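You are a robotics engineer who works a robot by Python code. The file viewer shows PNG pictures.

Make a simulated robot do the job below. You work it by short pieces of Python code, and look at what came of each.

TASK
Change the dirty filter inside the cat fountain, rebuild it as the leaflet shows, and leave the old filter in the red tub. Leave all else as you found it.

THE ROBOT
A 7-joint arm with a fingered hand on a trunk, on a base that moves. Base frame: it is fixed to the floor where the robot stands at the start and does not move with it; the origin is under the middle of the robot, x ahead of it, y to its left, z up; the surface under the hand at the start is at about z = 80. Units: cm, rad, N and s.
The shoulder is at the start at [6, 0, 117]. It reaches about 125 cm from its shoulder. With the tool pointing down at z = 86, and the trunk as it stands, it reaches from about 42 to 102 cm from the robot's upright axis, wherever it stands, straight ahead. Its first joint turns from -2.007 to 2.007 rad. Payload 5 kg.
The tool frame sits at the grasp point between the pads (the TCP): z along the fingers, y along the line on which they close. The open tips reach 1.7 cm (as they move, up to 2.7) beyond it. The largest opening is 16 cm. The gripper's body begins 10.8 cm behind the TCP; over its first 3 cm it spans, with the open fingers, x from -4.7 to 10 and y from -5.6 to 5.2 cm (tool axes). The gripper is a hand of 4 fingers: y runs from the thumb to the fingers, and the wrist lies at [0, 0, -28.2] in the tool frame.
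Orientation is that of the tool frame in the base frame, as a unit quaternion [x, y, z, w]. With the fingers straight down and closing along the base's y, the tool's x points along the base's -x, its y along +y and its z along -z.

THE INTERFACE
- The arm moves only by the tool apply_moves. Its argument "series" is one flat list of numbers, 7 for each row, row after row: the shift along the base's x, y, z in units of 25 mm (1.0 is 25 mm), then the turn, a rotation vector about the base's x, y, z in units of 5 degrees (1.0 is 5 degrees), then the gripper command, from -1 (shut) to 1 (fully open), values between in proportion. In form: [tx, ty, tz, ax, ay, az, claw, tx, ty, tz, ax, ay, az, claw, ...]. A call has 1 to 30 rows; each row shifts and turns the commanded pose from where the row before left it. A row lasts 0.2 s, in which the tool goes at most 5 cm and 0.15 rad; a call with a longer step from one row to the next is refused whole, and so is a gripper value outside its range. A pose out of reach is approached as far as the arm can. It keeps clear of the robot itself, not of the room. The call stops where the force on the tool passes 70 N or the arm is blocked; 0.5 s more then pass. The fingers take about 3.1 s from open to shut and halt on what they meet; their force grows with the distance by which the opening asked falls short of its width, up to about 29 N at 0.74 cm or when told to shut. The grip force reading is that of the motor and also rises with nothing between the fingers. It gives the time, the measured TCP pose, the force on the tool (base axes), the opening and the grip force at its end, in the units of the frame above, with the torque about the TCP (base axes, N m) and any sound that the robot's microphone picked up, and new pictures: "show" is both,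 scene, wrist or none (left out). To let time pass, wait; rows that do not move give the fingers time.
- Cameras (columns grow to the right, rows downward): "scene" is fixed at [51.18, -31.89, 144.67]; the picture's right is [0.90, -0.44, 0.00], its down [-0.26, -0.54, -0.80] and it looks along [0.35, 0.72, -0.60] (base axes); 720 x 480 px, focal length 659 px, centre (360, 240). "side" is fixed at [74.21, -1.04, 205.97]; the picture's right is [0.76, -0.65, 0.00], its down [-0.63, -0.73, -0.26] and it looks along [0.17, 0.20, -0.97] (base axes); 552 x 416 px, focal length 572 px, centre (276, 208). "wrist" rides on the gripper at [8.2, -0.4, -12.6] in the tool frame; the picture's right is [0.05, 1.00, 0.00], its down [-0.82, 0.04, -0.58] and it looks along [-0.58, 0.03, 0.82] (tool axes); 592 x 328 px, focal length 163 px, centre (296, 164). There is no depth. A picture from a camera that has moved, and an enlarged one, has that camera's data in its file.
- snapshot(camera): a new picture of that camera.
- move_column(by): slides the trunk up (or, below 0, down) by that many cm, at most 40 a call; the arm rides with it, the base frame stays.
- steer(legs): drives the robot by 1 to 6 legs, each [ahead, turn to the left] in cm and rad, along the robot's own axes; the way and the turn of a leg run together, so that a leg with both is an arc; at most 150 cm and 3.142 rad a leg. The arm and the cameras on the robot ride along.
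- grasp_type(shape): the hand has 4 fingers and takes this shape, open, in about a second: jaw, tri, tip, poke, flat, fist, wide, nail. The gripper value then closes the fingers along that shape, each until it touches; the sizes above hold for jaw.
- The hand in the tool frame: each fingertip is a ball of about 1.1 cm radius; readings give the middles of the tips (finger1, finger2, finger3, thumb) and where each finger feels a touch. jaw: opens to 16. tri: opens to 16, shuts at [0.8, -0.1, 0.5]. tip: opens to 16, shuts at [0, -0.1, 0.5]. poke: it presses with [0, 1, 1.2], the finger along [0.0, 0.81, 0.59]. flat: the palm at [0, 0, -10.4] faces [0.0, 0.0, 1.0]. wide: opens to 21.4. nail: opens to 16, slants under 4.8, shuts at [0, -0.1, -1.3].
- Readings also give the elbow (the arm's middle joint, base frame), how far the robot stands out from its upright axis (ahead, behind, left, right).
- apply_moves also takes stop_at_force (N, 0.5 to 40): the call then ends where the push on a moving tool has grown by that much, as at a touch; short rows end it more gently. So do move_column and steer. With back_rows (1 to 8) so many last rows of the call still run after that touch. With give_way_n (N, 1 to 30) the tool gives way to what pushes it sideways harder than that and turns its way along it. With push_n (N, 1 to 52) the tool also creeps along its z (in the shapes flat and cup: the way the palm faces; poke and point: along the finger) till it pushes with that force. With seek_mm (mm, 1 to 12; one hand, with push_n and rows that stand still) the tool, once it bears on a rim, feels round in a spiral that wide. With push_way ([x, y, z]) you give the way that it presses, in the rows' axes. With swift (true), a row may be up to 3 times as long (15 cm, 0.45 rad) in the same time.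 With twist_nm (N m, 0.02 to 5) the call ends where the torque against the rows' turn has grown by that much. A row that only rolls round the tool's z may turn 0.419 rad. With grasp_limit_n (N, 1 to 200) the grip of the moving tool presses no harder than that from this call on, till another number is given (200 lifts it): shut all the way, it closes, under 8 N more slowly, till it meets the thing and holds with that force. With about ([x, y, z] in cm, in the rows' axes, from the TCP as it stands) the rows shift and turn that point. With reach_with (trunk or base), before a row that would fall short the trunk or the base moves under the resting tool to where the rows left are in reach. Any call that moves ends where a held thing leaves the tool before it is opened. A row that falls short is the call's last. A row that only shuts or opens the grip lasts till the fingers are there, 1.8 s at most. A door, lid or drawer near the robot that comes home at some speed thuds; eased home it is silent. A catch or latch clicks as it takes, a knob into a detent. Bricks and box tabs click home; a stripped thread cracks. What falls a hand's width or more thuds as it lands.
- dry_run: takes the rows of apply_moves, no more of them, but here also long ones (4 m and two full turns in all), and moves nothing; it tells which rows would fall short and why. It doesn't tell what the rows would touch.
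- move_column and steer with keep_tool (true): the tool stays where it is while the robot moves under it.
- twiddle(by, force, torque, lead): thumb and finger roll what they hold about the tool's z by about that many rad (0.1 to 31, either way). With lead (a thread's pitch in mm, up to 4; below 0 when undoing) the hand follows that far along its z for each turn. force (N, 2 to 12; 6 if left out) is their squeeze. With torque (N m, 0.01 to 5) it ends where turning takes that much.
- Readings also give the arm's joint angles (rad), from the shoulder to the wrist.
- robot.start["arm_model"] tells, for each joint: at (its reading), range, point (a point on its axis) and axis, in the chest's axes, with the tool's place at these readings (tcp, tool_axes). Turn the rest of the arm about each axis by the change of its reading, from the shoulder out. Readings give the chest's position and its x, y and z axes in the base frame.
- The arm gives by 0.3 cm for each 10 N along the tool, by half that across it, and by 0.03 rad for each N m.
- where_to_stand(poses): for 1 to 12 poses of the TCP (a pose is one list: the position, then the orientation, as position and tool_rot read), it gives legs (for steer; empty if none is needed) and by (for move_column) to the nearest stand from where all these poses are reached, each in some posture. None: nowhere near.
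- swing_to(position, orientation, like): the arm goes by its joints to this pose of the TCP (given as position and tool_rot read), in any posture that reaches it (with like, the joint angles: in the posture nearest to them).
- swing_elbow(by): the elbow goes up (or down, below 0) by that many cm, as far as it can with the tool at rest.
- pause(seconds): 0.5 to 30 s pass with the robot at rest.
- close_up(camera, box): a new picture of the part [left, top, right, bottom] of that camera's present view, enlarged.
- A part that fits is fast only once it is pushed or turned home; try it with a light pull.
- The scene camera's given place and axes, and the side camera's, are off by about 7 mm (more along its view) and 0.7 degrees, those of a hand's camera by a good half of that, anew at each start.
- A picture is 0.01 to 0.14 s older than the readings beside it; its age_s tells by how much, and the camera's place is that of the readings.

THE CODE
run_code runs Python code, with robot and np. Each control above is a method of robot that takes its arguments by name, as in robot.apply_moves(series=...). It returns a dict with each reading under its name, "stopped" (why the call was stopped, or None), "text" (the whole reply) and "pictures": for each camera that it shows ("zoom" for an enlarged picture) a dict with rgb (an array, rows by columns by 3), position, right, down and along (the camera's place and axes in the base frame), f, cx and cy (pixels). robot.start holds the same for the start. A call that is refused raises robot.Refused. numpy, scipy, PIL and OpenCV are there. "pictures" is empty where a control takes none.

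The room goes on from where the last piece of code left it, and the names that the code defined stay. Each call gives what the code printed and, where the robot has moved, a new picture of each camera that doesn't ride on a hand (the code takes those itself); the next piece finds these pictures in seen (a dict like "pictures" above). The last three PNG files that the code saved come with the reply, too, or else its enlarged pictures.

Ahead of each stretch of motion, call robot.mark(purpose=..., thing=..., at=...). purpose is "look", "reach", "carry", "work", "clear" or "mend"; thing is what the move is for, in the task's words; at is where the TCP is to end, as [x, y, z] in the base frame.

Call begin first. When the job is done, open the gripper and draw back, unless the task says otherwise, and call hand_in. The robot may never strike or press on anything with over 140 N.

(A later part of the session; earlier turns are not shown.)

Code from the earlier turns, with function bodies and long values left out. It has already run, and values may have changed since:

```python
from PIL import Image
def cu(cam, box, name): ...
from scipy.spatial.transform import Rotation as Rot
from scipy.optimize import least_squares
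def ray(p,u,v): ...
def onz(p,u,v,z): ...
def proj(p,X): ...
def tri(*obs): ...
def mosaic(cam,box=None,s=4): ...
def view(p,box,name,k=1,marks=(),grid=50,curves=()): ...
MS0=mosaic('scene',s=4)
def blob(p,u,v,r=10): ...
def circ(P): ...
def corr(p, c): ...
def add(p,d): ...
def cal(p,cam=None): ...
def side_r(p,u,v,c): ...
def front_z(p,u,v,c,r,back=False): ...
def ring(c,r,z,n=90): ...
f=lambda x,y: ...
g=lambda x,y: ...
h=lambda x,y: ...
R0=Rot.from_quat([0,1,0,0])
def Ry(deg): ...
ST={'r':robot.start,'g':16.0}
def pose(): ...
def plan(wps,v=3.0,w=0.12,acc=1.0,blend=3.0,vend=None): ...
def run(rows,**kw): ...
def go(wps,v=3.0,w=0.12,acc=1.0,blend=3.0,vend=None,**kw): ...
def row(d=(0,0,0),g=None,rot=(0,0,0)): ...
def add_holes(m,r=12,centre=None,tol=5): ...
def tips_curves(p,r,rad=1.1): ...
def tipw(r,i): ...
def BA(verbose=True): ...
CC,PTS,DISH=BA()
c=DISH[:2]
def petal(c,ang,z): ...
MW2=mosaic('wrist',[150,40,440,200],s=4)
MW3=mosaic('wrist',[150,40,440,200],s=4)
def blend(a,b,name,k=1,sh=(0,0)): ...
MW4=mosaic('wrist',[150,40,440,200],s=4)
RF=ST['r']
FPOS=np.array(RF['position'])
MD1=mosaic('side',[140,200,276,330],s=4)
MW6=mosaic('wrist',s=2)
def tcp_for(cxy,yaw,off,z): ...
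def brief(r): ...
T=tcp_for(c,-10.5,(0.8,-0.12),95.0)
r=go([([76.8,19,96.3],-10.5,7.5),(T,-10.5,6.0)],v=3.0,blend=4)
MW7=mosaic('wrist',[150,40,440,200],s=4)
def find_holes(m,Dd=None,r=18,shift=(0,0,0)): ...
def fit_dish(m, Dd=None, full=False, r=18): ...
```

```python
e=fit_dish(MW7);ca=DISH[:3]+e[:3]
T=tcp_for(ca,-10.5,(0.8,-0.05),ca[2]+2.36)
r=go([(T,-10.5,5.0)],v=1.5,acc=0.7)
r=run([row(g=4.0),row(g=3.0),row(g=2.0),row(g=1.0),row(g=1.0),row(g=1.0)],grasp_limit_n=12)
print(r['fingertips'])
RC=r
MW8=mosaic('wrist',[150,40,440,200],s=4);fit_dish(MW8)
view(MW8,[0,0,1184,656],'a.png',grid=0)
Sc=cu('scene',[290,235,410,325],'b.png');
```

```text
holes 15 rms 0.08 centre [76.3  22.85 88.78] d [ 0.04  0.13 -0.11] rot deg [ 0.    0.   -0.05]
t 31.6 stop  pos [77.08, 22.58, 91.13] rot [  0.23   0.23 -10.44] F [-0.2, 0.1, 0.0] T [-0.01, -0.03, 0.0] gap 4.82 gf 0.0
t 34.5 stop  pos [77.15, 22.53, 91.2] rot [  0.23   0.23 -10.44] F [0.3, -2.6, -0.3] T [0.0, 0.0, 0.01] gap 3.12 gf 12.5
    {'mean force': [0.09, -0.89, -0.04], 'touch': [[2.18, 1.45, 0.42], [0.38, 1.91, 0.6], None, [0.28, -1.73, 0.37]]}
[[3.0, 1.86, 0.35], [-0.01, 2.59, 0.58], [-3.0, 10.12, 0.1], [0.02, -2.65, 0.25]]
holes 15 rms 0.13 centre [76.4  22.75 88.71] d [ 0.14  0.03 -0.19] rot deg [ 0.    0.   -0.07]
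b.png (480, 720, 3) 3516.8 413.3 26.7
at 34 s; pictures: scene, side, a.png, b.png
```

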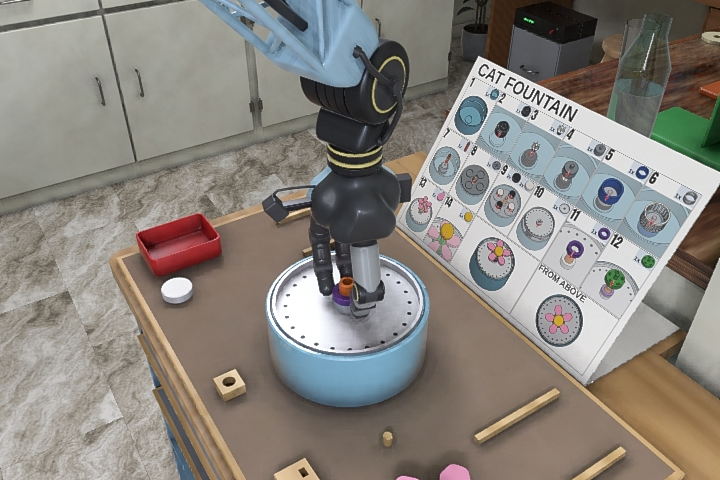

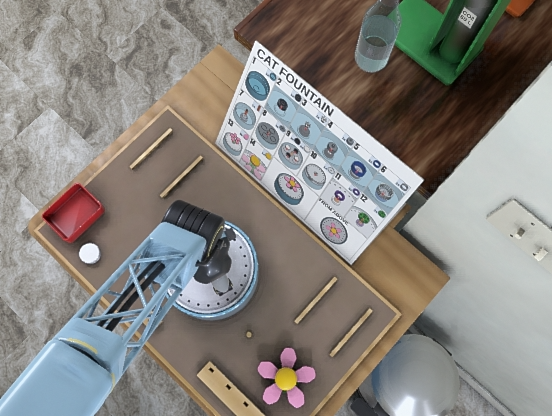

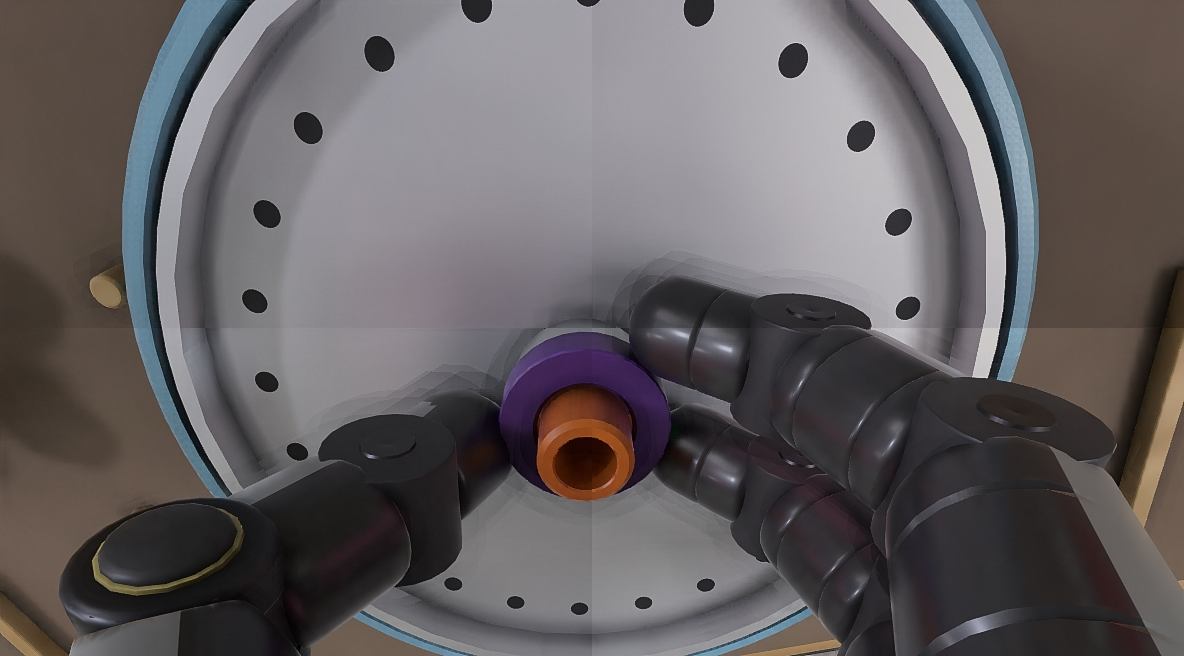

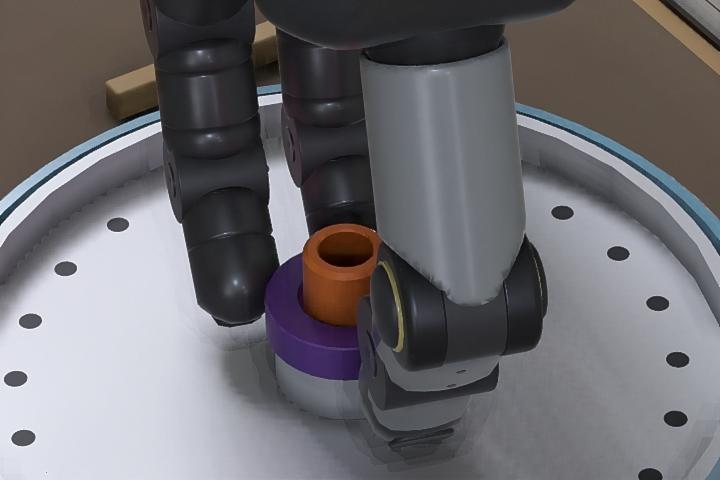

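```python
robot.mark(purpose='carry',thing='purple ring',at=[61.0,22.9,83.4])
r=run([row((0,0,d)) for d in (0.15,0.2,0.3,0.4,0.5,0.5,0.5,0.5,0.4)],stop_at_force=12)
print(r['fingertips'])
MW9=mosaic('wrist',[150,40,440,200],s=4);fit_dish(MW9)
view(MW9,[0,0,1184,656],'a.png',grid=0)
Sc=cu('scene',[290,235,410,325],'b.png');
```

```text
t 36.7 stop  pos [77.13, 22.79, 94.51] rot [  0.23   0.23 -10.44] F [0.6, -0.1, -3.3] T [0.05, -0.07, -0.02] gap 3.06 gf 12.4
    {'touch': [[2.24, 1.3, 0.45], [0.37, 1.94, 0.61], None, [0.32, -1.67, 0.38]], 'heard': 'pop'}
[[3.0, 1.86, 0.35], [-0.04, 2.61, 0.64], [-2.98, 9.5, 0.53], [0.07, -2.54, 0.29]]
holes 3 rms 0.39 centre [76.22 22.69 88.79] d [-0.05 -0.04 -0.1 ] rot deg [0.   0.   1.14]
b.png (480, 720, 3) 3516.8 413.3 26.7
at 37 s; pictures: scene, side, a.png, b.png
```

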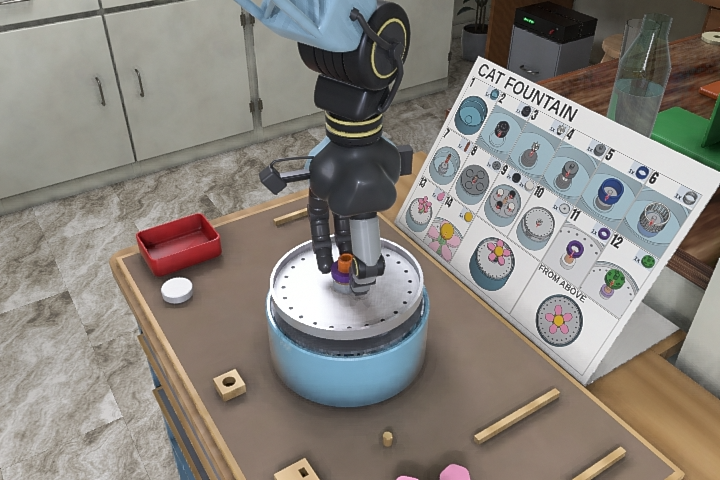

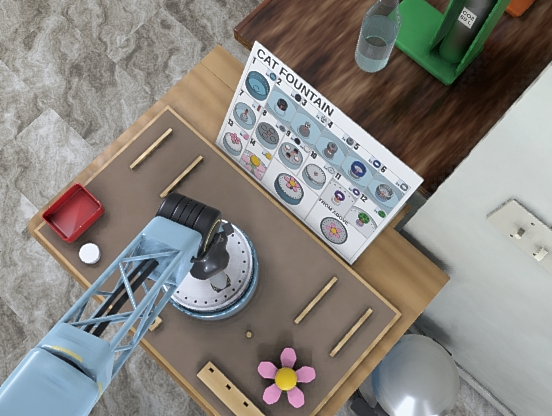

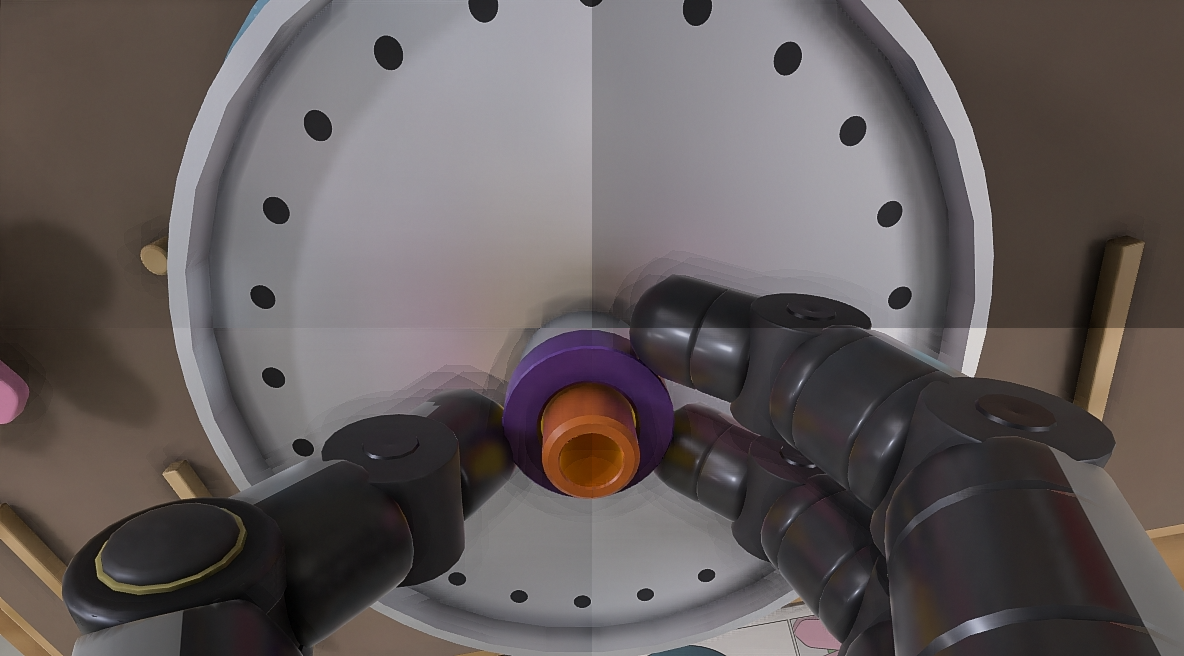

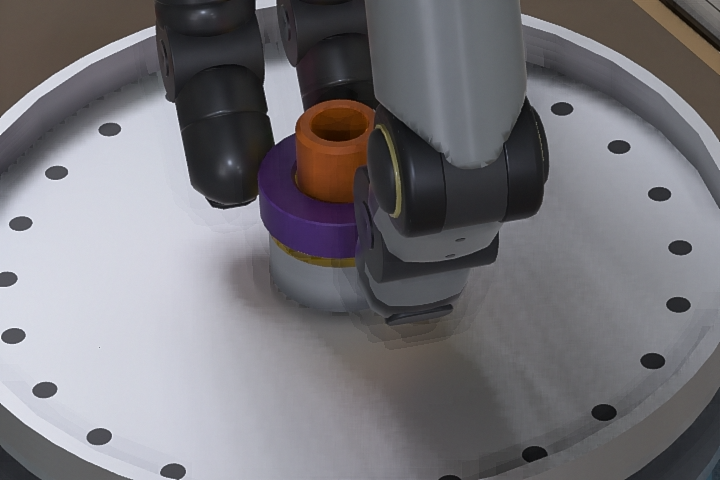

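```python
cu('scene',[262,230,432,400],'a.png');
cu('scene',[290,310,410,370],'b.png');
cu('scene',[425,135,470,185],'c.png');
```

```text
a.png (480, 720, 3) 1861.8 396.7 28.2
b.png (480, 720, 3) 3956.4 420.0 -360.0
c.png (480, 720, 3) 6330.2 -480.0 1008.0
at 37 s; pictures: a.png, b.png, c.png
```

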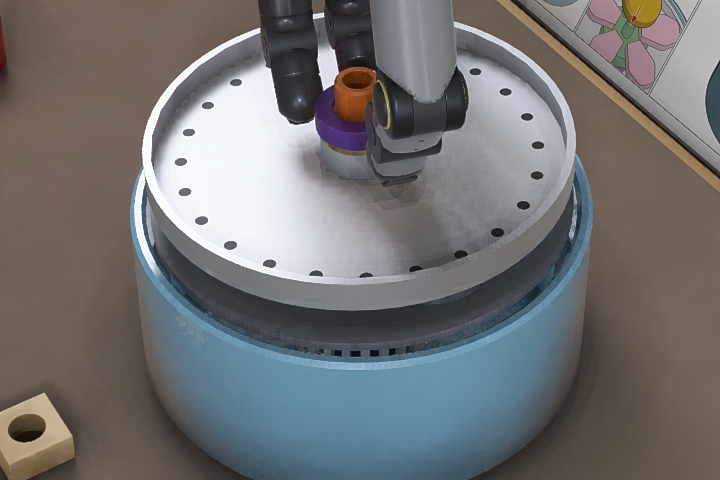

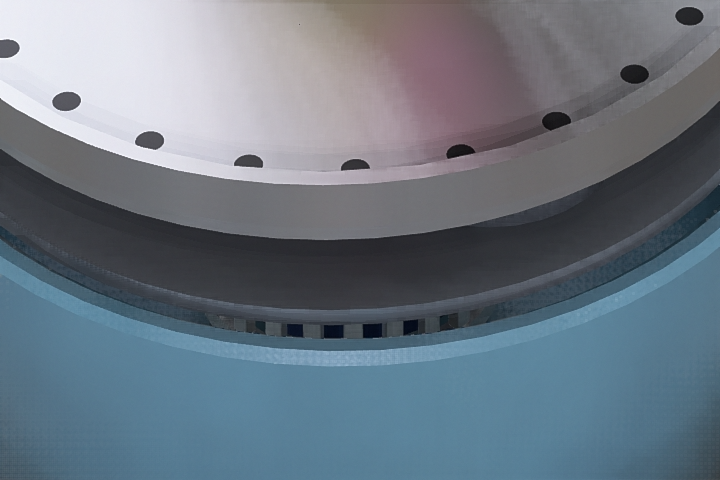

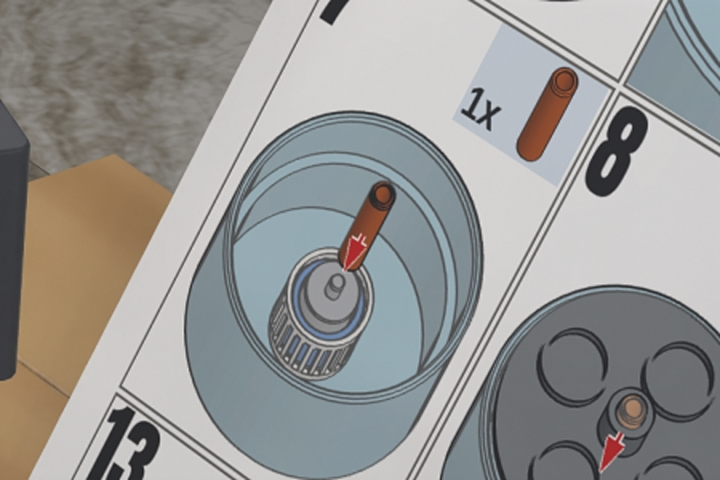

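```python
Dn=DISH.copy();Dn[:3]=[76.2,22.85,91.65]
e9=fit_dish(MW9,Dn,full=True,r=22)
MS2=mosaic('scene',[260,225,435,385],s=4)
es=fit_dish(MS2,Dn,full=True,r=13)
MD2=mosaic('side',[140,200,276,330],s=4)
ed=fit_dish(MD2,Dn,full=True,r=11)
print('before');fit_dish(MW8,full=True);fit_dish(MD1,full=True,r=11);fit_dish(MS0,full=True,r=13)
view(MS2,[0,0,720,720],'a.png',k=1.5)
blend(MW8['rgb'][220:560,400:780],MW9['rgb'][220:560,400:780],'b.png',3)
view(MD2,[0,0,552,560],'c.png',k=1.6)
print(robot.pause(seconds=0.5)['text'])
```

```text
holes 13 rms 0.03 centre [76.49 22.96 91.8 ] d [0.29 0.11 0.15] rot deg [-1.51 -0.83  0.11]
holes 6 rms 0.6 centre [76.43 23.41 90.88] d [ 0.23  0.56 -0.77] rot deg [0.81 3.88 0.  ]
holes 16 rms 0.9 centre [76.28 22.95 91.87] d [0.08 0.1  0.22] rot deg [-5.85  0.02  0.56]
before
holes 16 rms 0.49 centre [76.41 22.75 88.7 ] d [ 0.14  0.03 -0.19] rot deg [-0.13  0.09 -0.11]
holes 24 rms 0.07 centre [76.27 22.74 88.82] d [ 0.    0.02 -0.07] rot deg [-0.05  0.04  0.  ]
holes 19 rms 0.51 centre [76.25 22.72 88.91] d [-0.01 -0.01  0.02] rot deg [-0.1   0.11  0.04]
t: 37.2
position: [77.13, 22.77, 94.48]
tool_rot: [0.091, 0.996, 0.002, -0.002]
wrist_force: [-0.8, -0.2, -3.5]
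mean force: [0.34, -0.09, -3.05]
torque: [0.03, -0.01, 0.03]
finger_gap: 3.06
grasp_force: 12.0
shape: tri
fingertips: [[3.0, 1.86, 0.35], [-0.04, 2.61, 0.64], [-2.98, 9.5, 0.53], [0.07, -2.54, 0.29]]
touch: [[2.27, 1.39, 0.4], [0.45, 1.94, 0.59], -, [0.27, -1.7, 0.39]]
joint angles: [-0.145, 0.771, 0.241, 1.543, -0.218, 0.853, -0.923]
elbow: [43.35, 6.63, 149.53]
trunk travel left (down, up): [-52.5, 46.5]
robot x, y, heading: [0.31, -0.13, 0.002]
stands out: [83.9, 31.0, 35.0, 35.0]
chest position: [0.09, 0.05, 117.03]
chest axes: [[1.0, 0.0, -0.0003], [0.0, 1.0, -0.0002], [0.0003, 0.0002, 1.0]]
at 37 s; pictures: scene, side, a.png, b.png, c.png
```

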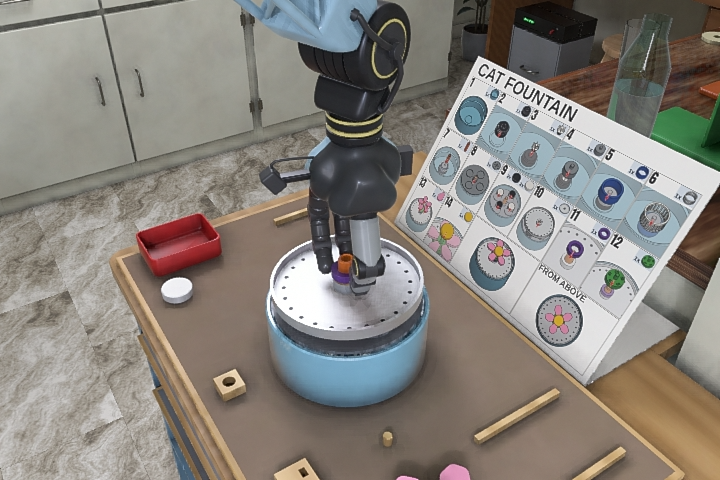

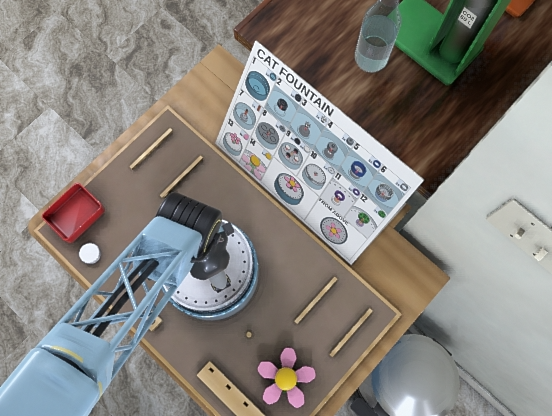

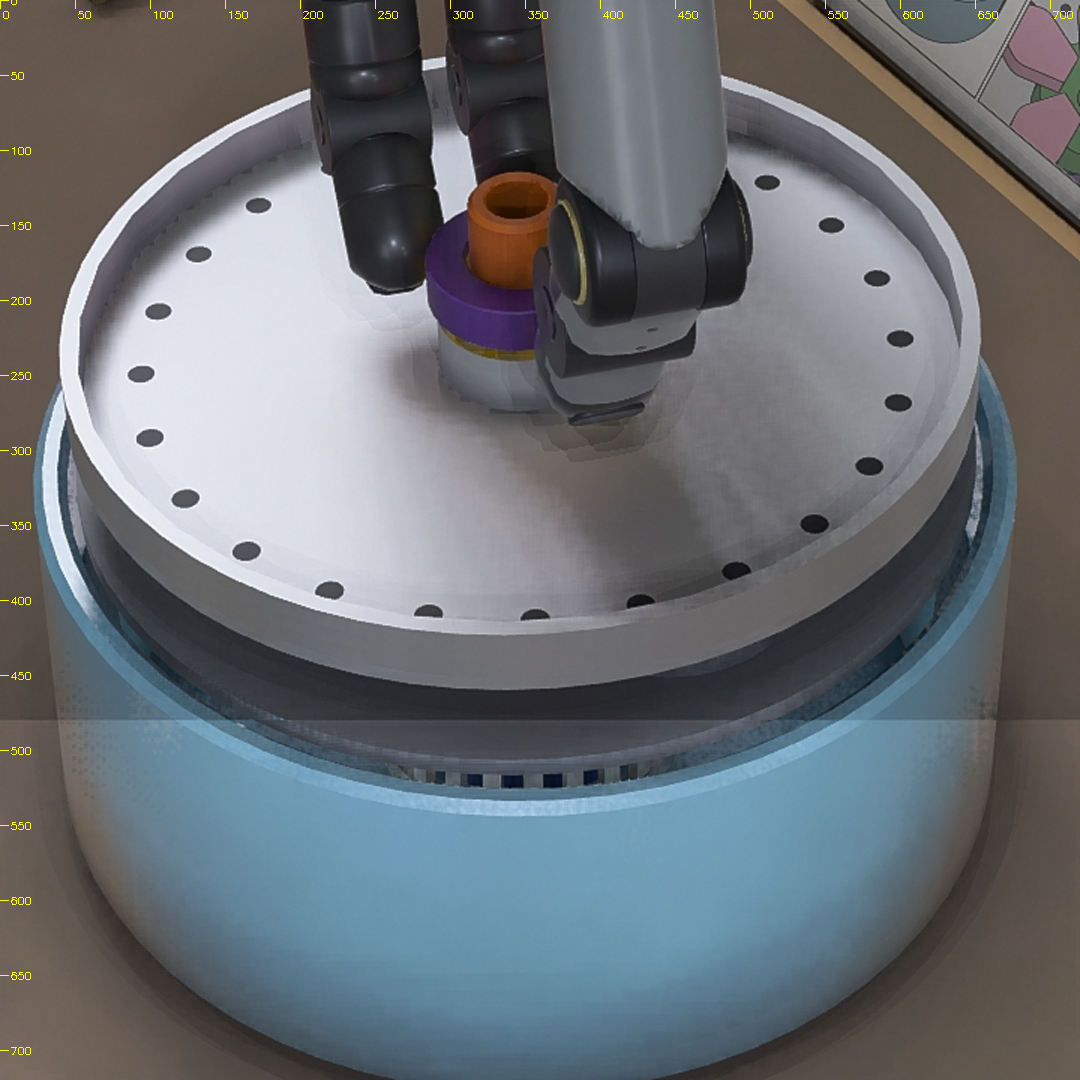

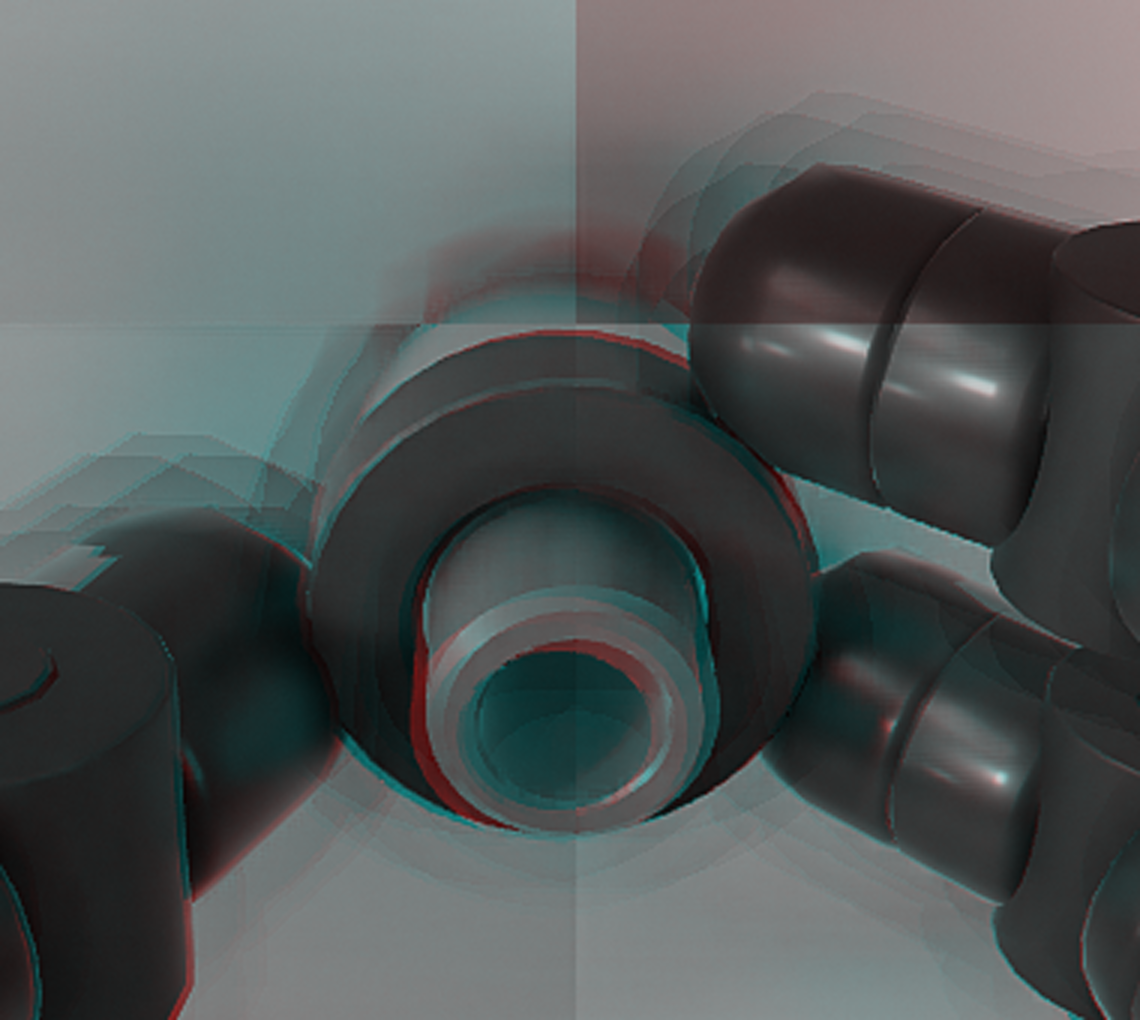

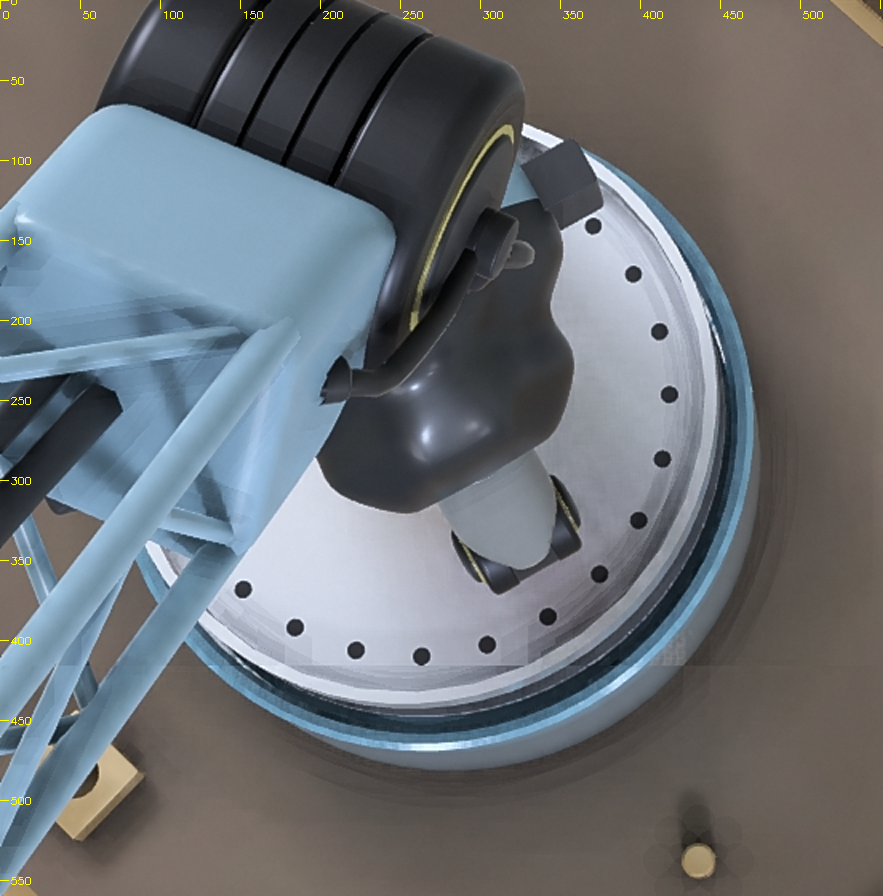

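```python
hs2=[(172,137),(132,169),(105,207),(94,249),(100,292),(124,332),(164,367),(220,393),(543,349),(579,310),(599,268),(600,225),(584,185),(554,150),(511,122)]
hd2=[(152,368),(184,392),(222,406),(263,410),(304,403),(342,385),(375,358),(399,325),(414,287),(418,246),(412,207),(396,171),(371,141)]
def joint_fit(sets,z0):
    ob=[]
    for m,hs,rr in sets:
        q=cal(m);B=[blob(m,*h,rr) for h in hs];Pp=np.array([onz(q,*h,z0) for h in B]);cc,_=circ(Pp)
        a=np.arctan2(Pp[:,1]-cc[1],Pp[:,0]-cc[0]);k=np.round((a-DISH[4])/np.radians(15));ob.append((q,DISH[4]+k*np.radians(15),np.array(B)))
    def rs(x):
        r=[]
        for q,a,B in ob:
            X=Rot.from_rotvec(x[3:]).apply(np.c_[DISH[3]*np.cos(a),DISH[3]*np.sin(a),0*a])+x[:3];r+=list((proj(q,X)-B).ravel())
        return r
    s=least_squares(rs,[*DISH[:2],z0,0,0,0]);print(s.x[:3].round(2),np.degrees(s.x[3:]).round(2),'rms',np.sqrt((s.fun**2).mean()).round(2));return s.x
jx=joint_fit([(MS2,hs2,12),(MD2,hd2,9)],91.7)
print('tray edge z for r 9.0/9.3',[front_z(cal(MS2),345,510,jx[:2],rr) for rr in (9.0,9.3)])
print('dish side',[front_z(cal(MS2),345,vv,jx[:2],9.33) for vv in (423,459)])
print('bowl in',side_r(cal(MS2),39,330,c),side_r(cal(MS2),24,330,c),'tray',side_r(cal(MS2),46,330,jx[:2]))
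for m in (MW8,MW9): print(m['position'],m['along'])
```

```text
[76.33 23.03 91.9 ] [-1.65 -0.71  0.13] rms 0.1
tray edge z for r 9.0/9.3 [89.42, 89.74]
dish side [93.21, 91.81]
bowl in (9.64, 89.88) (10.09, 90.02) tray (9.41, 89.53)
[ 69.04  23.45 103.56] [ 0.5697 -0.073  -0.8186]
[ 69.1   23.57 107.07] [ 0.571  -0.0721 -0.8177]
at 37 s; pictures: none, as the robot has not moved
```

```python
p,_=pose()
robot.mark(purpose='mend',thing='tube, tray and dish back into the fountain',at=[77.08,22.45,91.1])
rows=[row((-0.02,-0.12,-0.15),rot=(0.5,0.22,0))]*3+[row((0,0,-0.35))]*6+[row((0,0,-0.2))]*6
r=run(rows,stop_at_force=8)
print(r['fingertips'])
MW10=mosaic('wrist',[150,40,440,200],s=4);fit_dish(MW10,full=True)
MS3=mosaic('scene',[260,225,435,385],s=4);fit_dish(MS3,full=True,r=13)
Sc=cu('scene',[290,235,410,325],'b.png');
view(MS3,[0,0,720,720],'a.png',k=1.3)
```

```text
t 40.6 stop stopped in row 15: the force on the tool changed by as much as was ask pos [77.02, 22.43, 91.74] rot [  1.38   1.03 -10.55] F [-0.7, 0.3, 0.3] T [-0.01, 0.02, 0.02] gap 2.97 gf 11.9
    {'touch': [[2.31, 1.43, 0.37], [0.34, 1.89, 0.62], None, [0.28, -1.68, 0.43]]}
[[3.0, 1.86, 0.35], [-0.04, 2.61, 0.64], [-2.98, 9.5, 0.53], [-0.01, -2.62, 0.39]]
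holes 15 rms 0.04 centre [76.16 22.8  88.99] d [-0.1   0.08  0.09] rot deg [0.35 0.57 0.15]
holes 19 rms 0.25 centre [76.12 22.84 89.11] d [-0.15  0.11  0.22] rot deg [0.23 0.61 0.16]
b.png (480, 720, 3) 3516.8 413.3 26.7
at 41 s; pictures: scene, side, b.png, a.png
```

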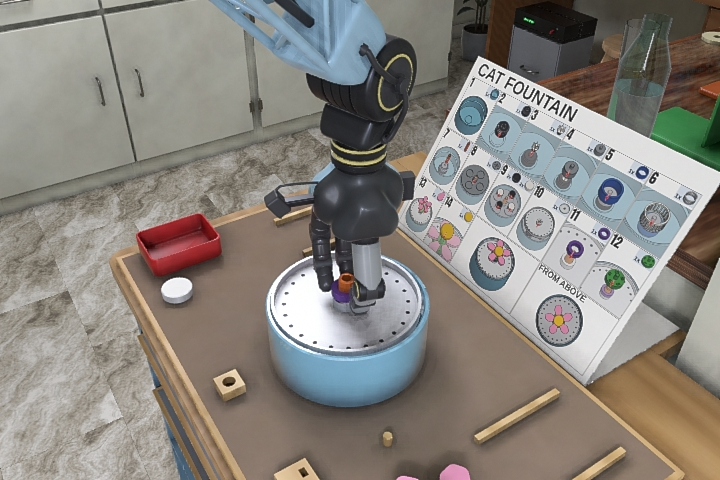

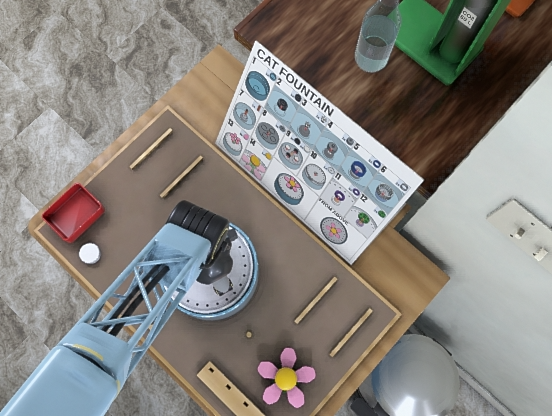

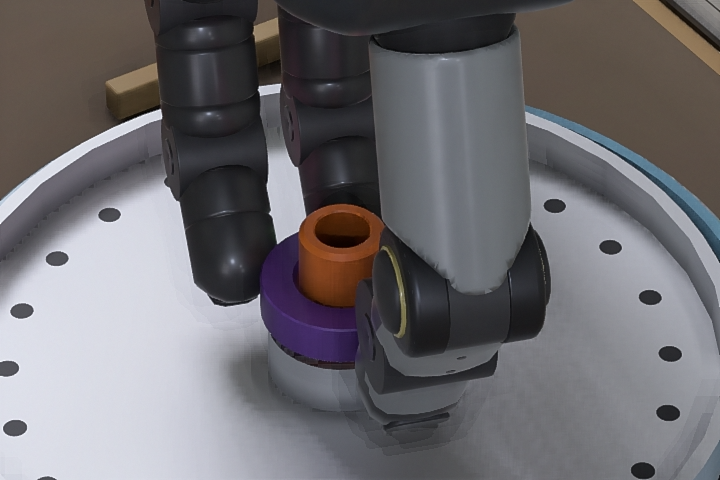

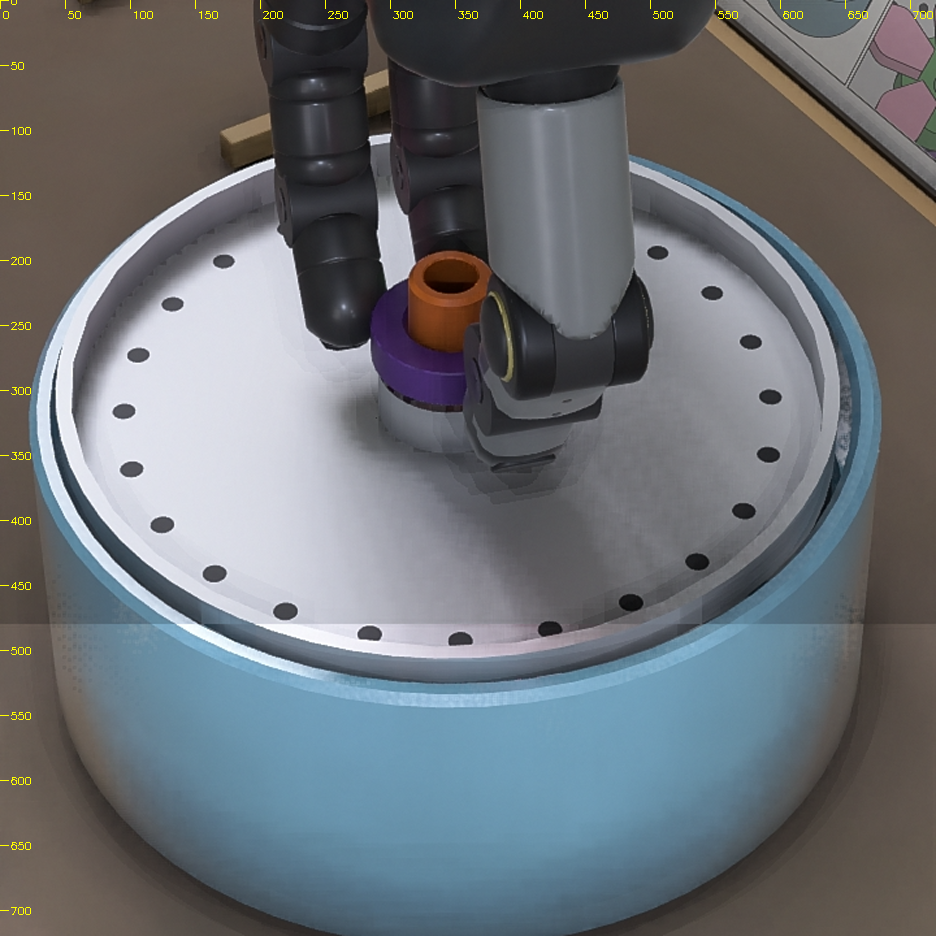

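```python
view(MS2,[0,250,360,560],'a.png',k=3.5)
cu('scene',[450,90,495,140],'c.png')
rows=[row((0.05,-0.04,-0.1))]*2+[row((0,0,-0.1))]*9
r=run(rows,stop_at_force=14)
print(r['fingertips'])
MW10=mosaic('wrist',[150,40,440,200],s=4);fit_dish(MW10,full=True)
MS3=mosaic('scene',[260,225,435,385],s=4);fit_dish(MS3,full=True,r=13)
Sc=cu('scene',[290,235,410,325],'b.png');
```

```text
c.png (480, 720, 3) 6330.2 -720.0 1440.0
t 43.3 stop stopped in row 11: the force on the tool changed by as much as was ask pos [76.93, 22.33, 91.45] rot [  1.49   1.15 -10.55] F [-2.1, 0.2, 3.7] T [0.02, 0.01, -0.02] gap 2.97 gf 12.4
    {'touch': [[2.35, 1.39, 0.22], [0.4, 1.96, 0.64], None, [0.29, -1.64, 0.48]]}
[[3.0, 1.86, 0.35], [-0.04, 2.61, 0.64], [-2.98, 9.5, 0.53], [-0.01, -2.62, 0.39]]
holes 15 rms 0.04 centre [76.28 22.8  89.03] d [0.01 0.07 0.14] rot deg [0.64 0.41 0.24]
holes 19 rms 0.23 centre [76.17 22.76 89.1 ] d [-0.1   0.04  0.21] rot deg [0.57 0.46 0.28]
b.png (480, 720, 3) 3516.8 413.3 26.7
at 43 s; pictures: scene, side, a.png, c.png, b.png
```

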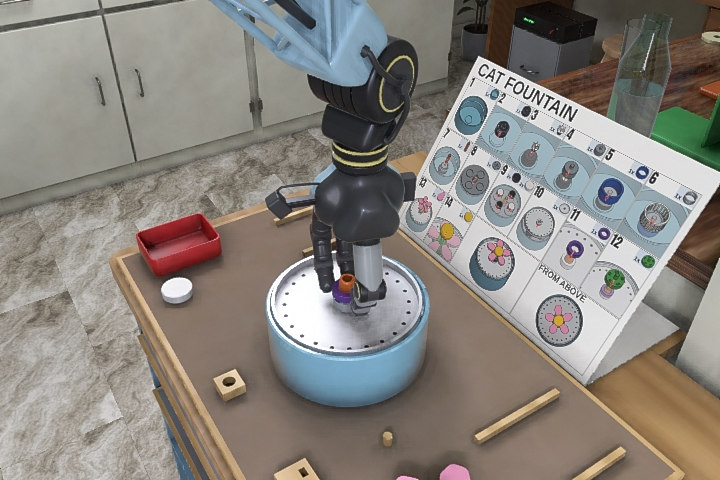

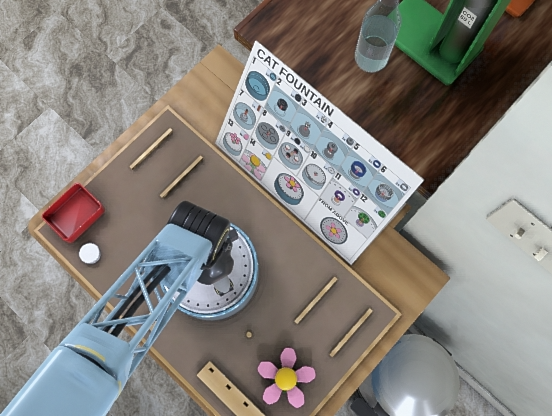

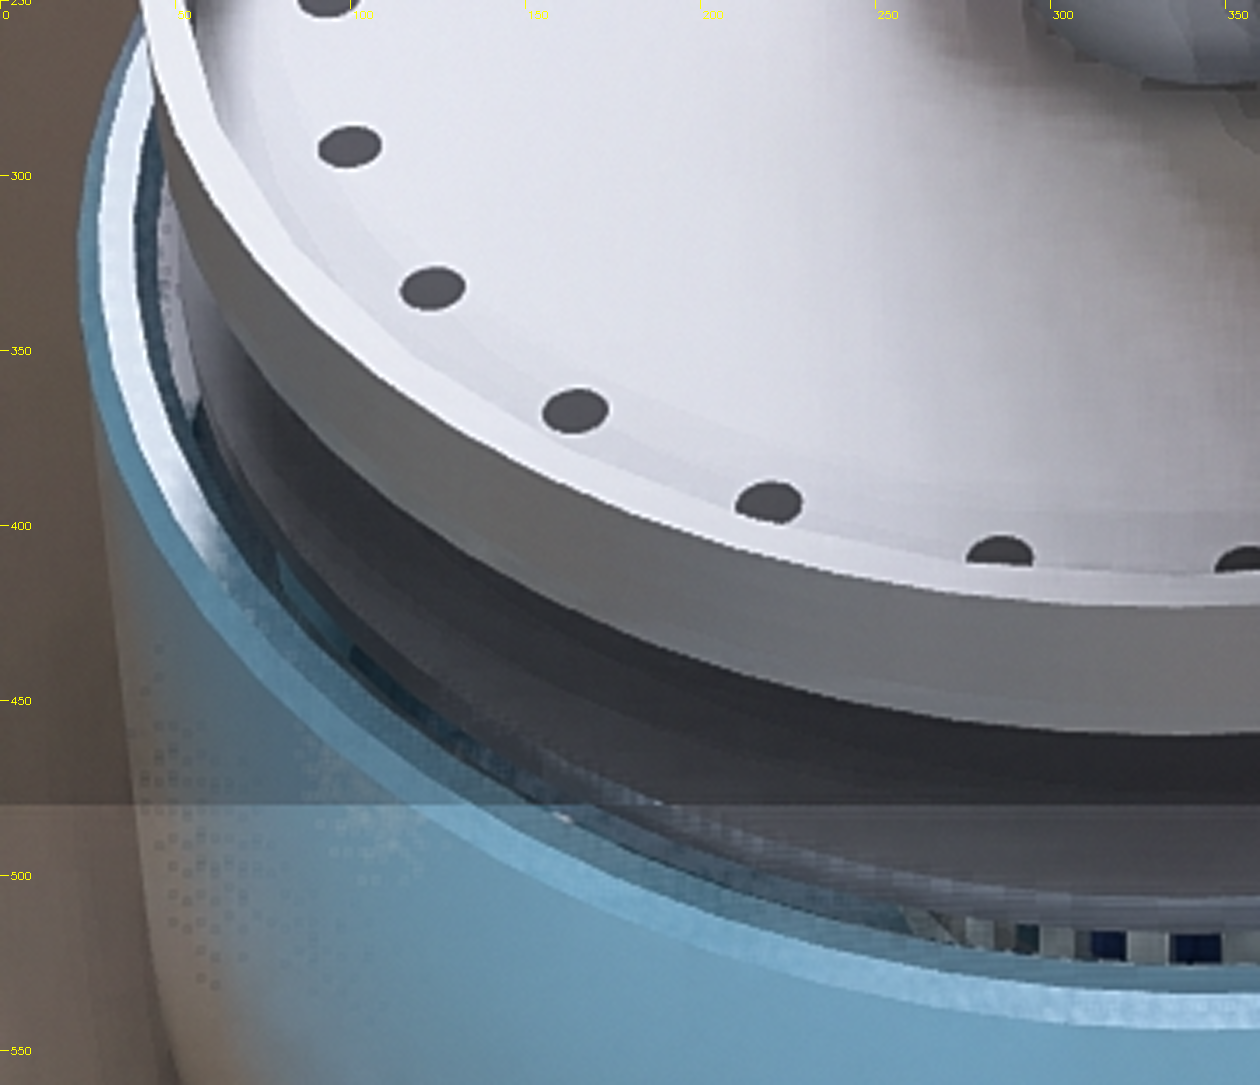

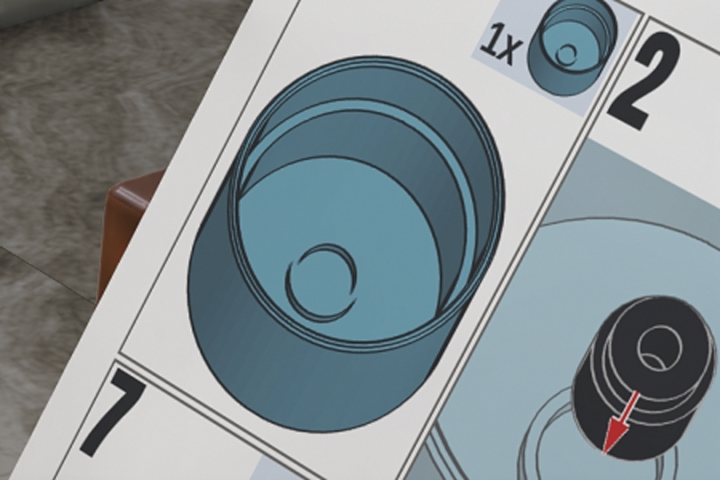

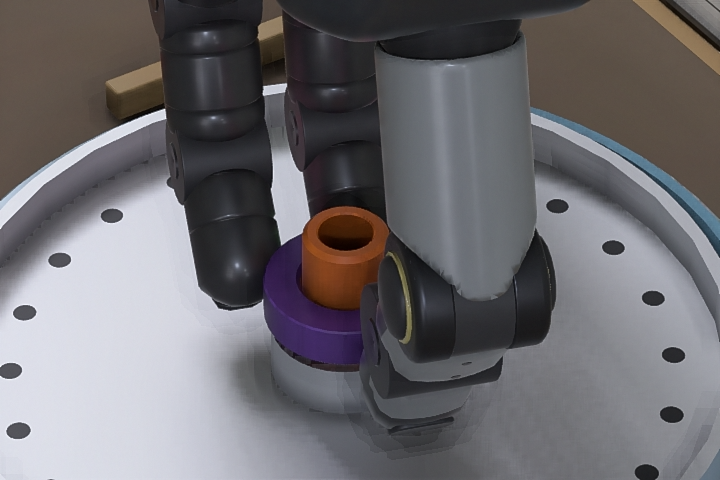

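```python
robot.mark(purpose='mend',thing='tube, tray and dish back into the fountain',at=[77.08,22.45,91.1])
r=run([row((0.02,-0.02,0.2),rot=(-0.2,-0.15,0))]*3+[row()]*3)
def auto_sets(ms,x0):
    out=[]
    for m,rr in ms:
        Dd=DISH.copy();Dd[:3]=x0;o=find_holes(m,Dd,rr);out.append((m,o))
    return out
def joint_fit2(ms,x0):
    ob=[(cal(m),o[:,0],o[:,1:]) for m,o in auto_sets(ms,x0)]
    def rs(x,ob):
        r=[]
        for q,a,B in ob:
            X=Rot.from_rotvec(x[3:]).apply(np.c_[DISH[3]*np.cos(a),DISH[3]*np.sin(a),0*a])+x[:3];r.append(proj(q,X)-B)
        return r
    s=least_squares(lambda x:np.vstack(rs(x,ob)).ravel(),[*x0,0,0,0],loss='cauchy',f_scale=0.7)
    ob=[(q,a[k],B[k]) for (q,a,B),k in zip(ob,[np.hypot(*e.T)<0.8 for e in rs(s.x,ob)])]
    s=least_squares(lambda x:np.vstack(rs(x,ob)).ravel(),s.x)
    print('n',[len(o[1]) for o in ob],s.x[:3].round(3),np.degrees(s.x[3:]).round(2),'rms',np.sqrt((s.fun**2).mean()).round(2));return s.x
def fixed_fit(z):
    ms=mosaic('scene',[260,225,435,385],s=4);md=mosaic('side',[140,200,276,330],s=4)
    return joint_fit2([(ms,13),(md,11)],[76.25,22.75,z])
J0=joint_fit2([(MS0,13),(MD1,11)],DISH[:3])
J=fixed_fit(89.4)
MW11=mosaic('wrist',[150,40,440,200],s=4);Dn=DISH.copy();Dn[2]=89.4;fit_dish(MW11,Dn,full=True)
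Sc=cu('scene',[318,268,378,318],'b.png');
view(MW11,[400,220,780,560],'a.png',k=3)
```

```text
t 44.5 stop  pos [77.26, 22.21, 91.96] rot [  1.26   0.57 -10.55] F [0.8, 0.3, -3.6] T [-0.05, -0.01, 0.02] gap 2.96 gf 11.9
    {'mean force': [0.17, 0.13, -3.5], 'touch': [[2.37, 1.42, 0.34], [0.35, 1.92, 0.58], None, [0.31, -1.59, 0.42]]}
n [14, 24] [76.266 22.727 88.883] [-0.09  0.03 -0.01] rms 0.08
n [18, 11] [76.242 22.68  89.369] [0.97 0.89 0.29] rms 0.16
holes 15 rms 0.07 centre [76.36 22.69 89.21] d [ 0.1  -0.04 -0.19] rot deg [1.14 0.78 0.29]
b.png (480, 720, 3) 6330.2 475.2 -268.8
at 45 s; pictures: scene, side, b.png, a.png
```

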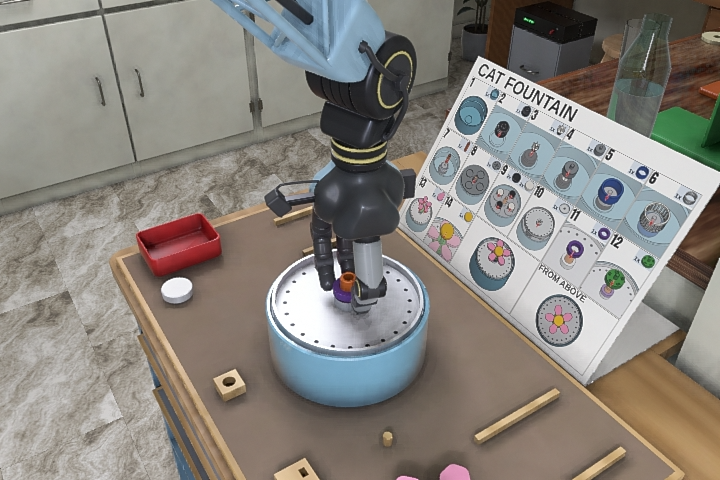

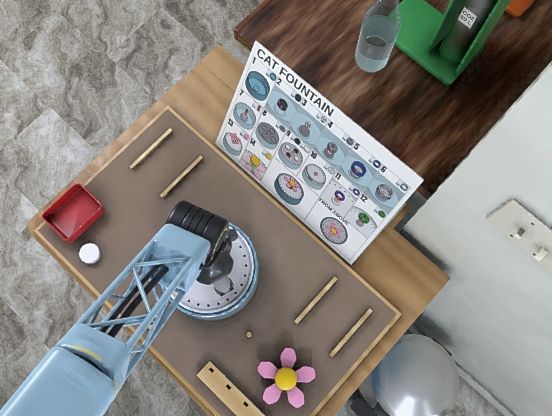

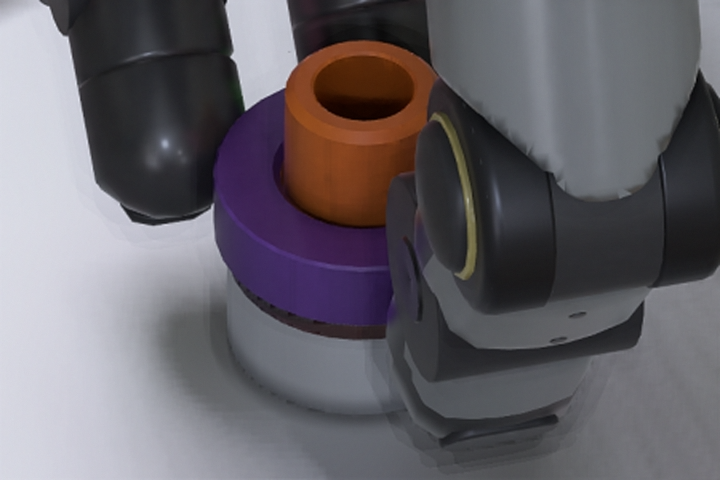

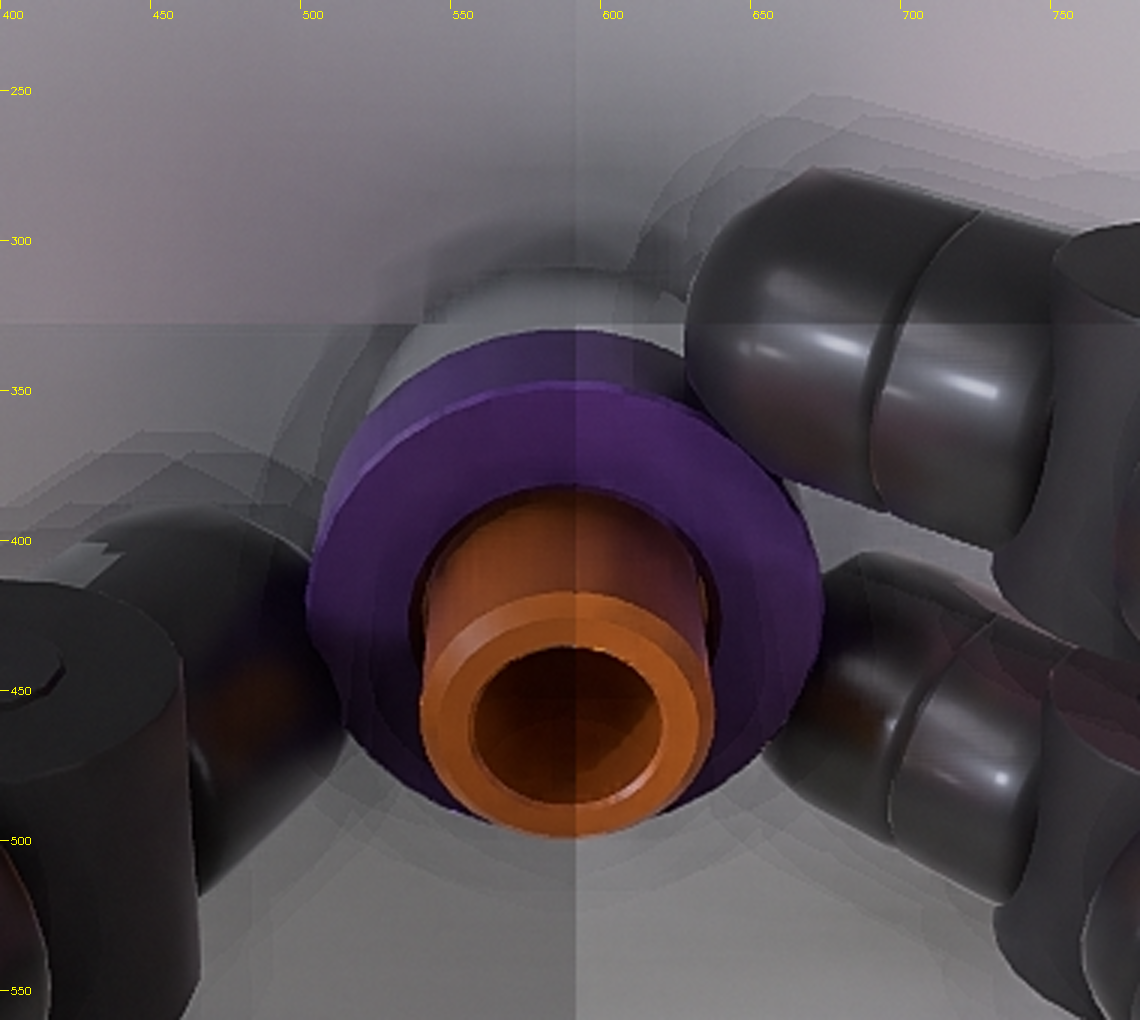

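```python
print('cage bars z',[front_z(cal(MS2),345,521,c,rr) for rr in (2.8,3.2,3.6)])
r=run([row((-0.007,0.048,0.0),rot=(-0.53,-0.43,0))]*2+[row()]*3)
J=fixed_fit(89.4)
MW11=mosaic('wrist',[150,40,440,200],s=4);Dn=DISH.copy();Dn[2]=89.4;fit_dish(MW11,Dn,full=True)
```

```text
cage bars z [82.67, 83.1, 83.53]
t 45.6 stop  pos [77.17, 22.23, 91.88] rot [ -0.11  -0.23 -10.55] F [-0.1, -0.7, -4.4] T [-0.03, -0.01, -0.01] gap 2.96 gf 12.0
    {'mean force': [0.16, 0.03, -3.59], 'touch': [[2.33, 1.41, 0.38], [0.38, 1.88, 0.64], None, [0.35, -1.69, 0.45]]}
n [16, 13] [76.273 22.664 89.294] [-0.37  0.26  0.32] rms 0.09
holes 15 rms 0.22 centre [76.44 22.58 89.23] d [ 0.18 -0.14 -0.17] rot deg [-0.31  0.24  0.32]
at 46 s; pictures: scene, side, 219_zoom.png, 220_zoom.png, 221_zoom.png
```

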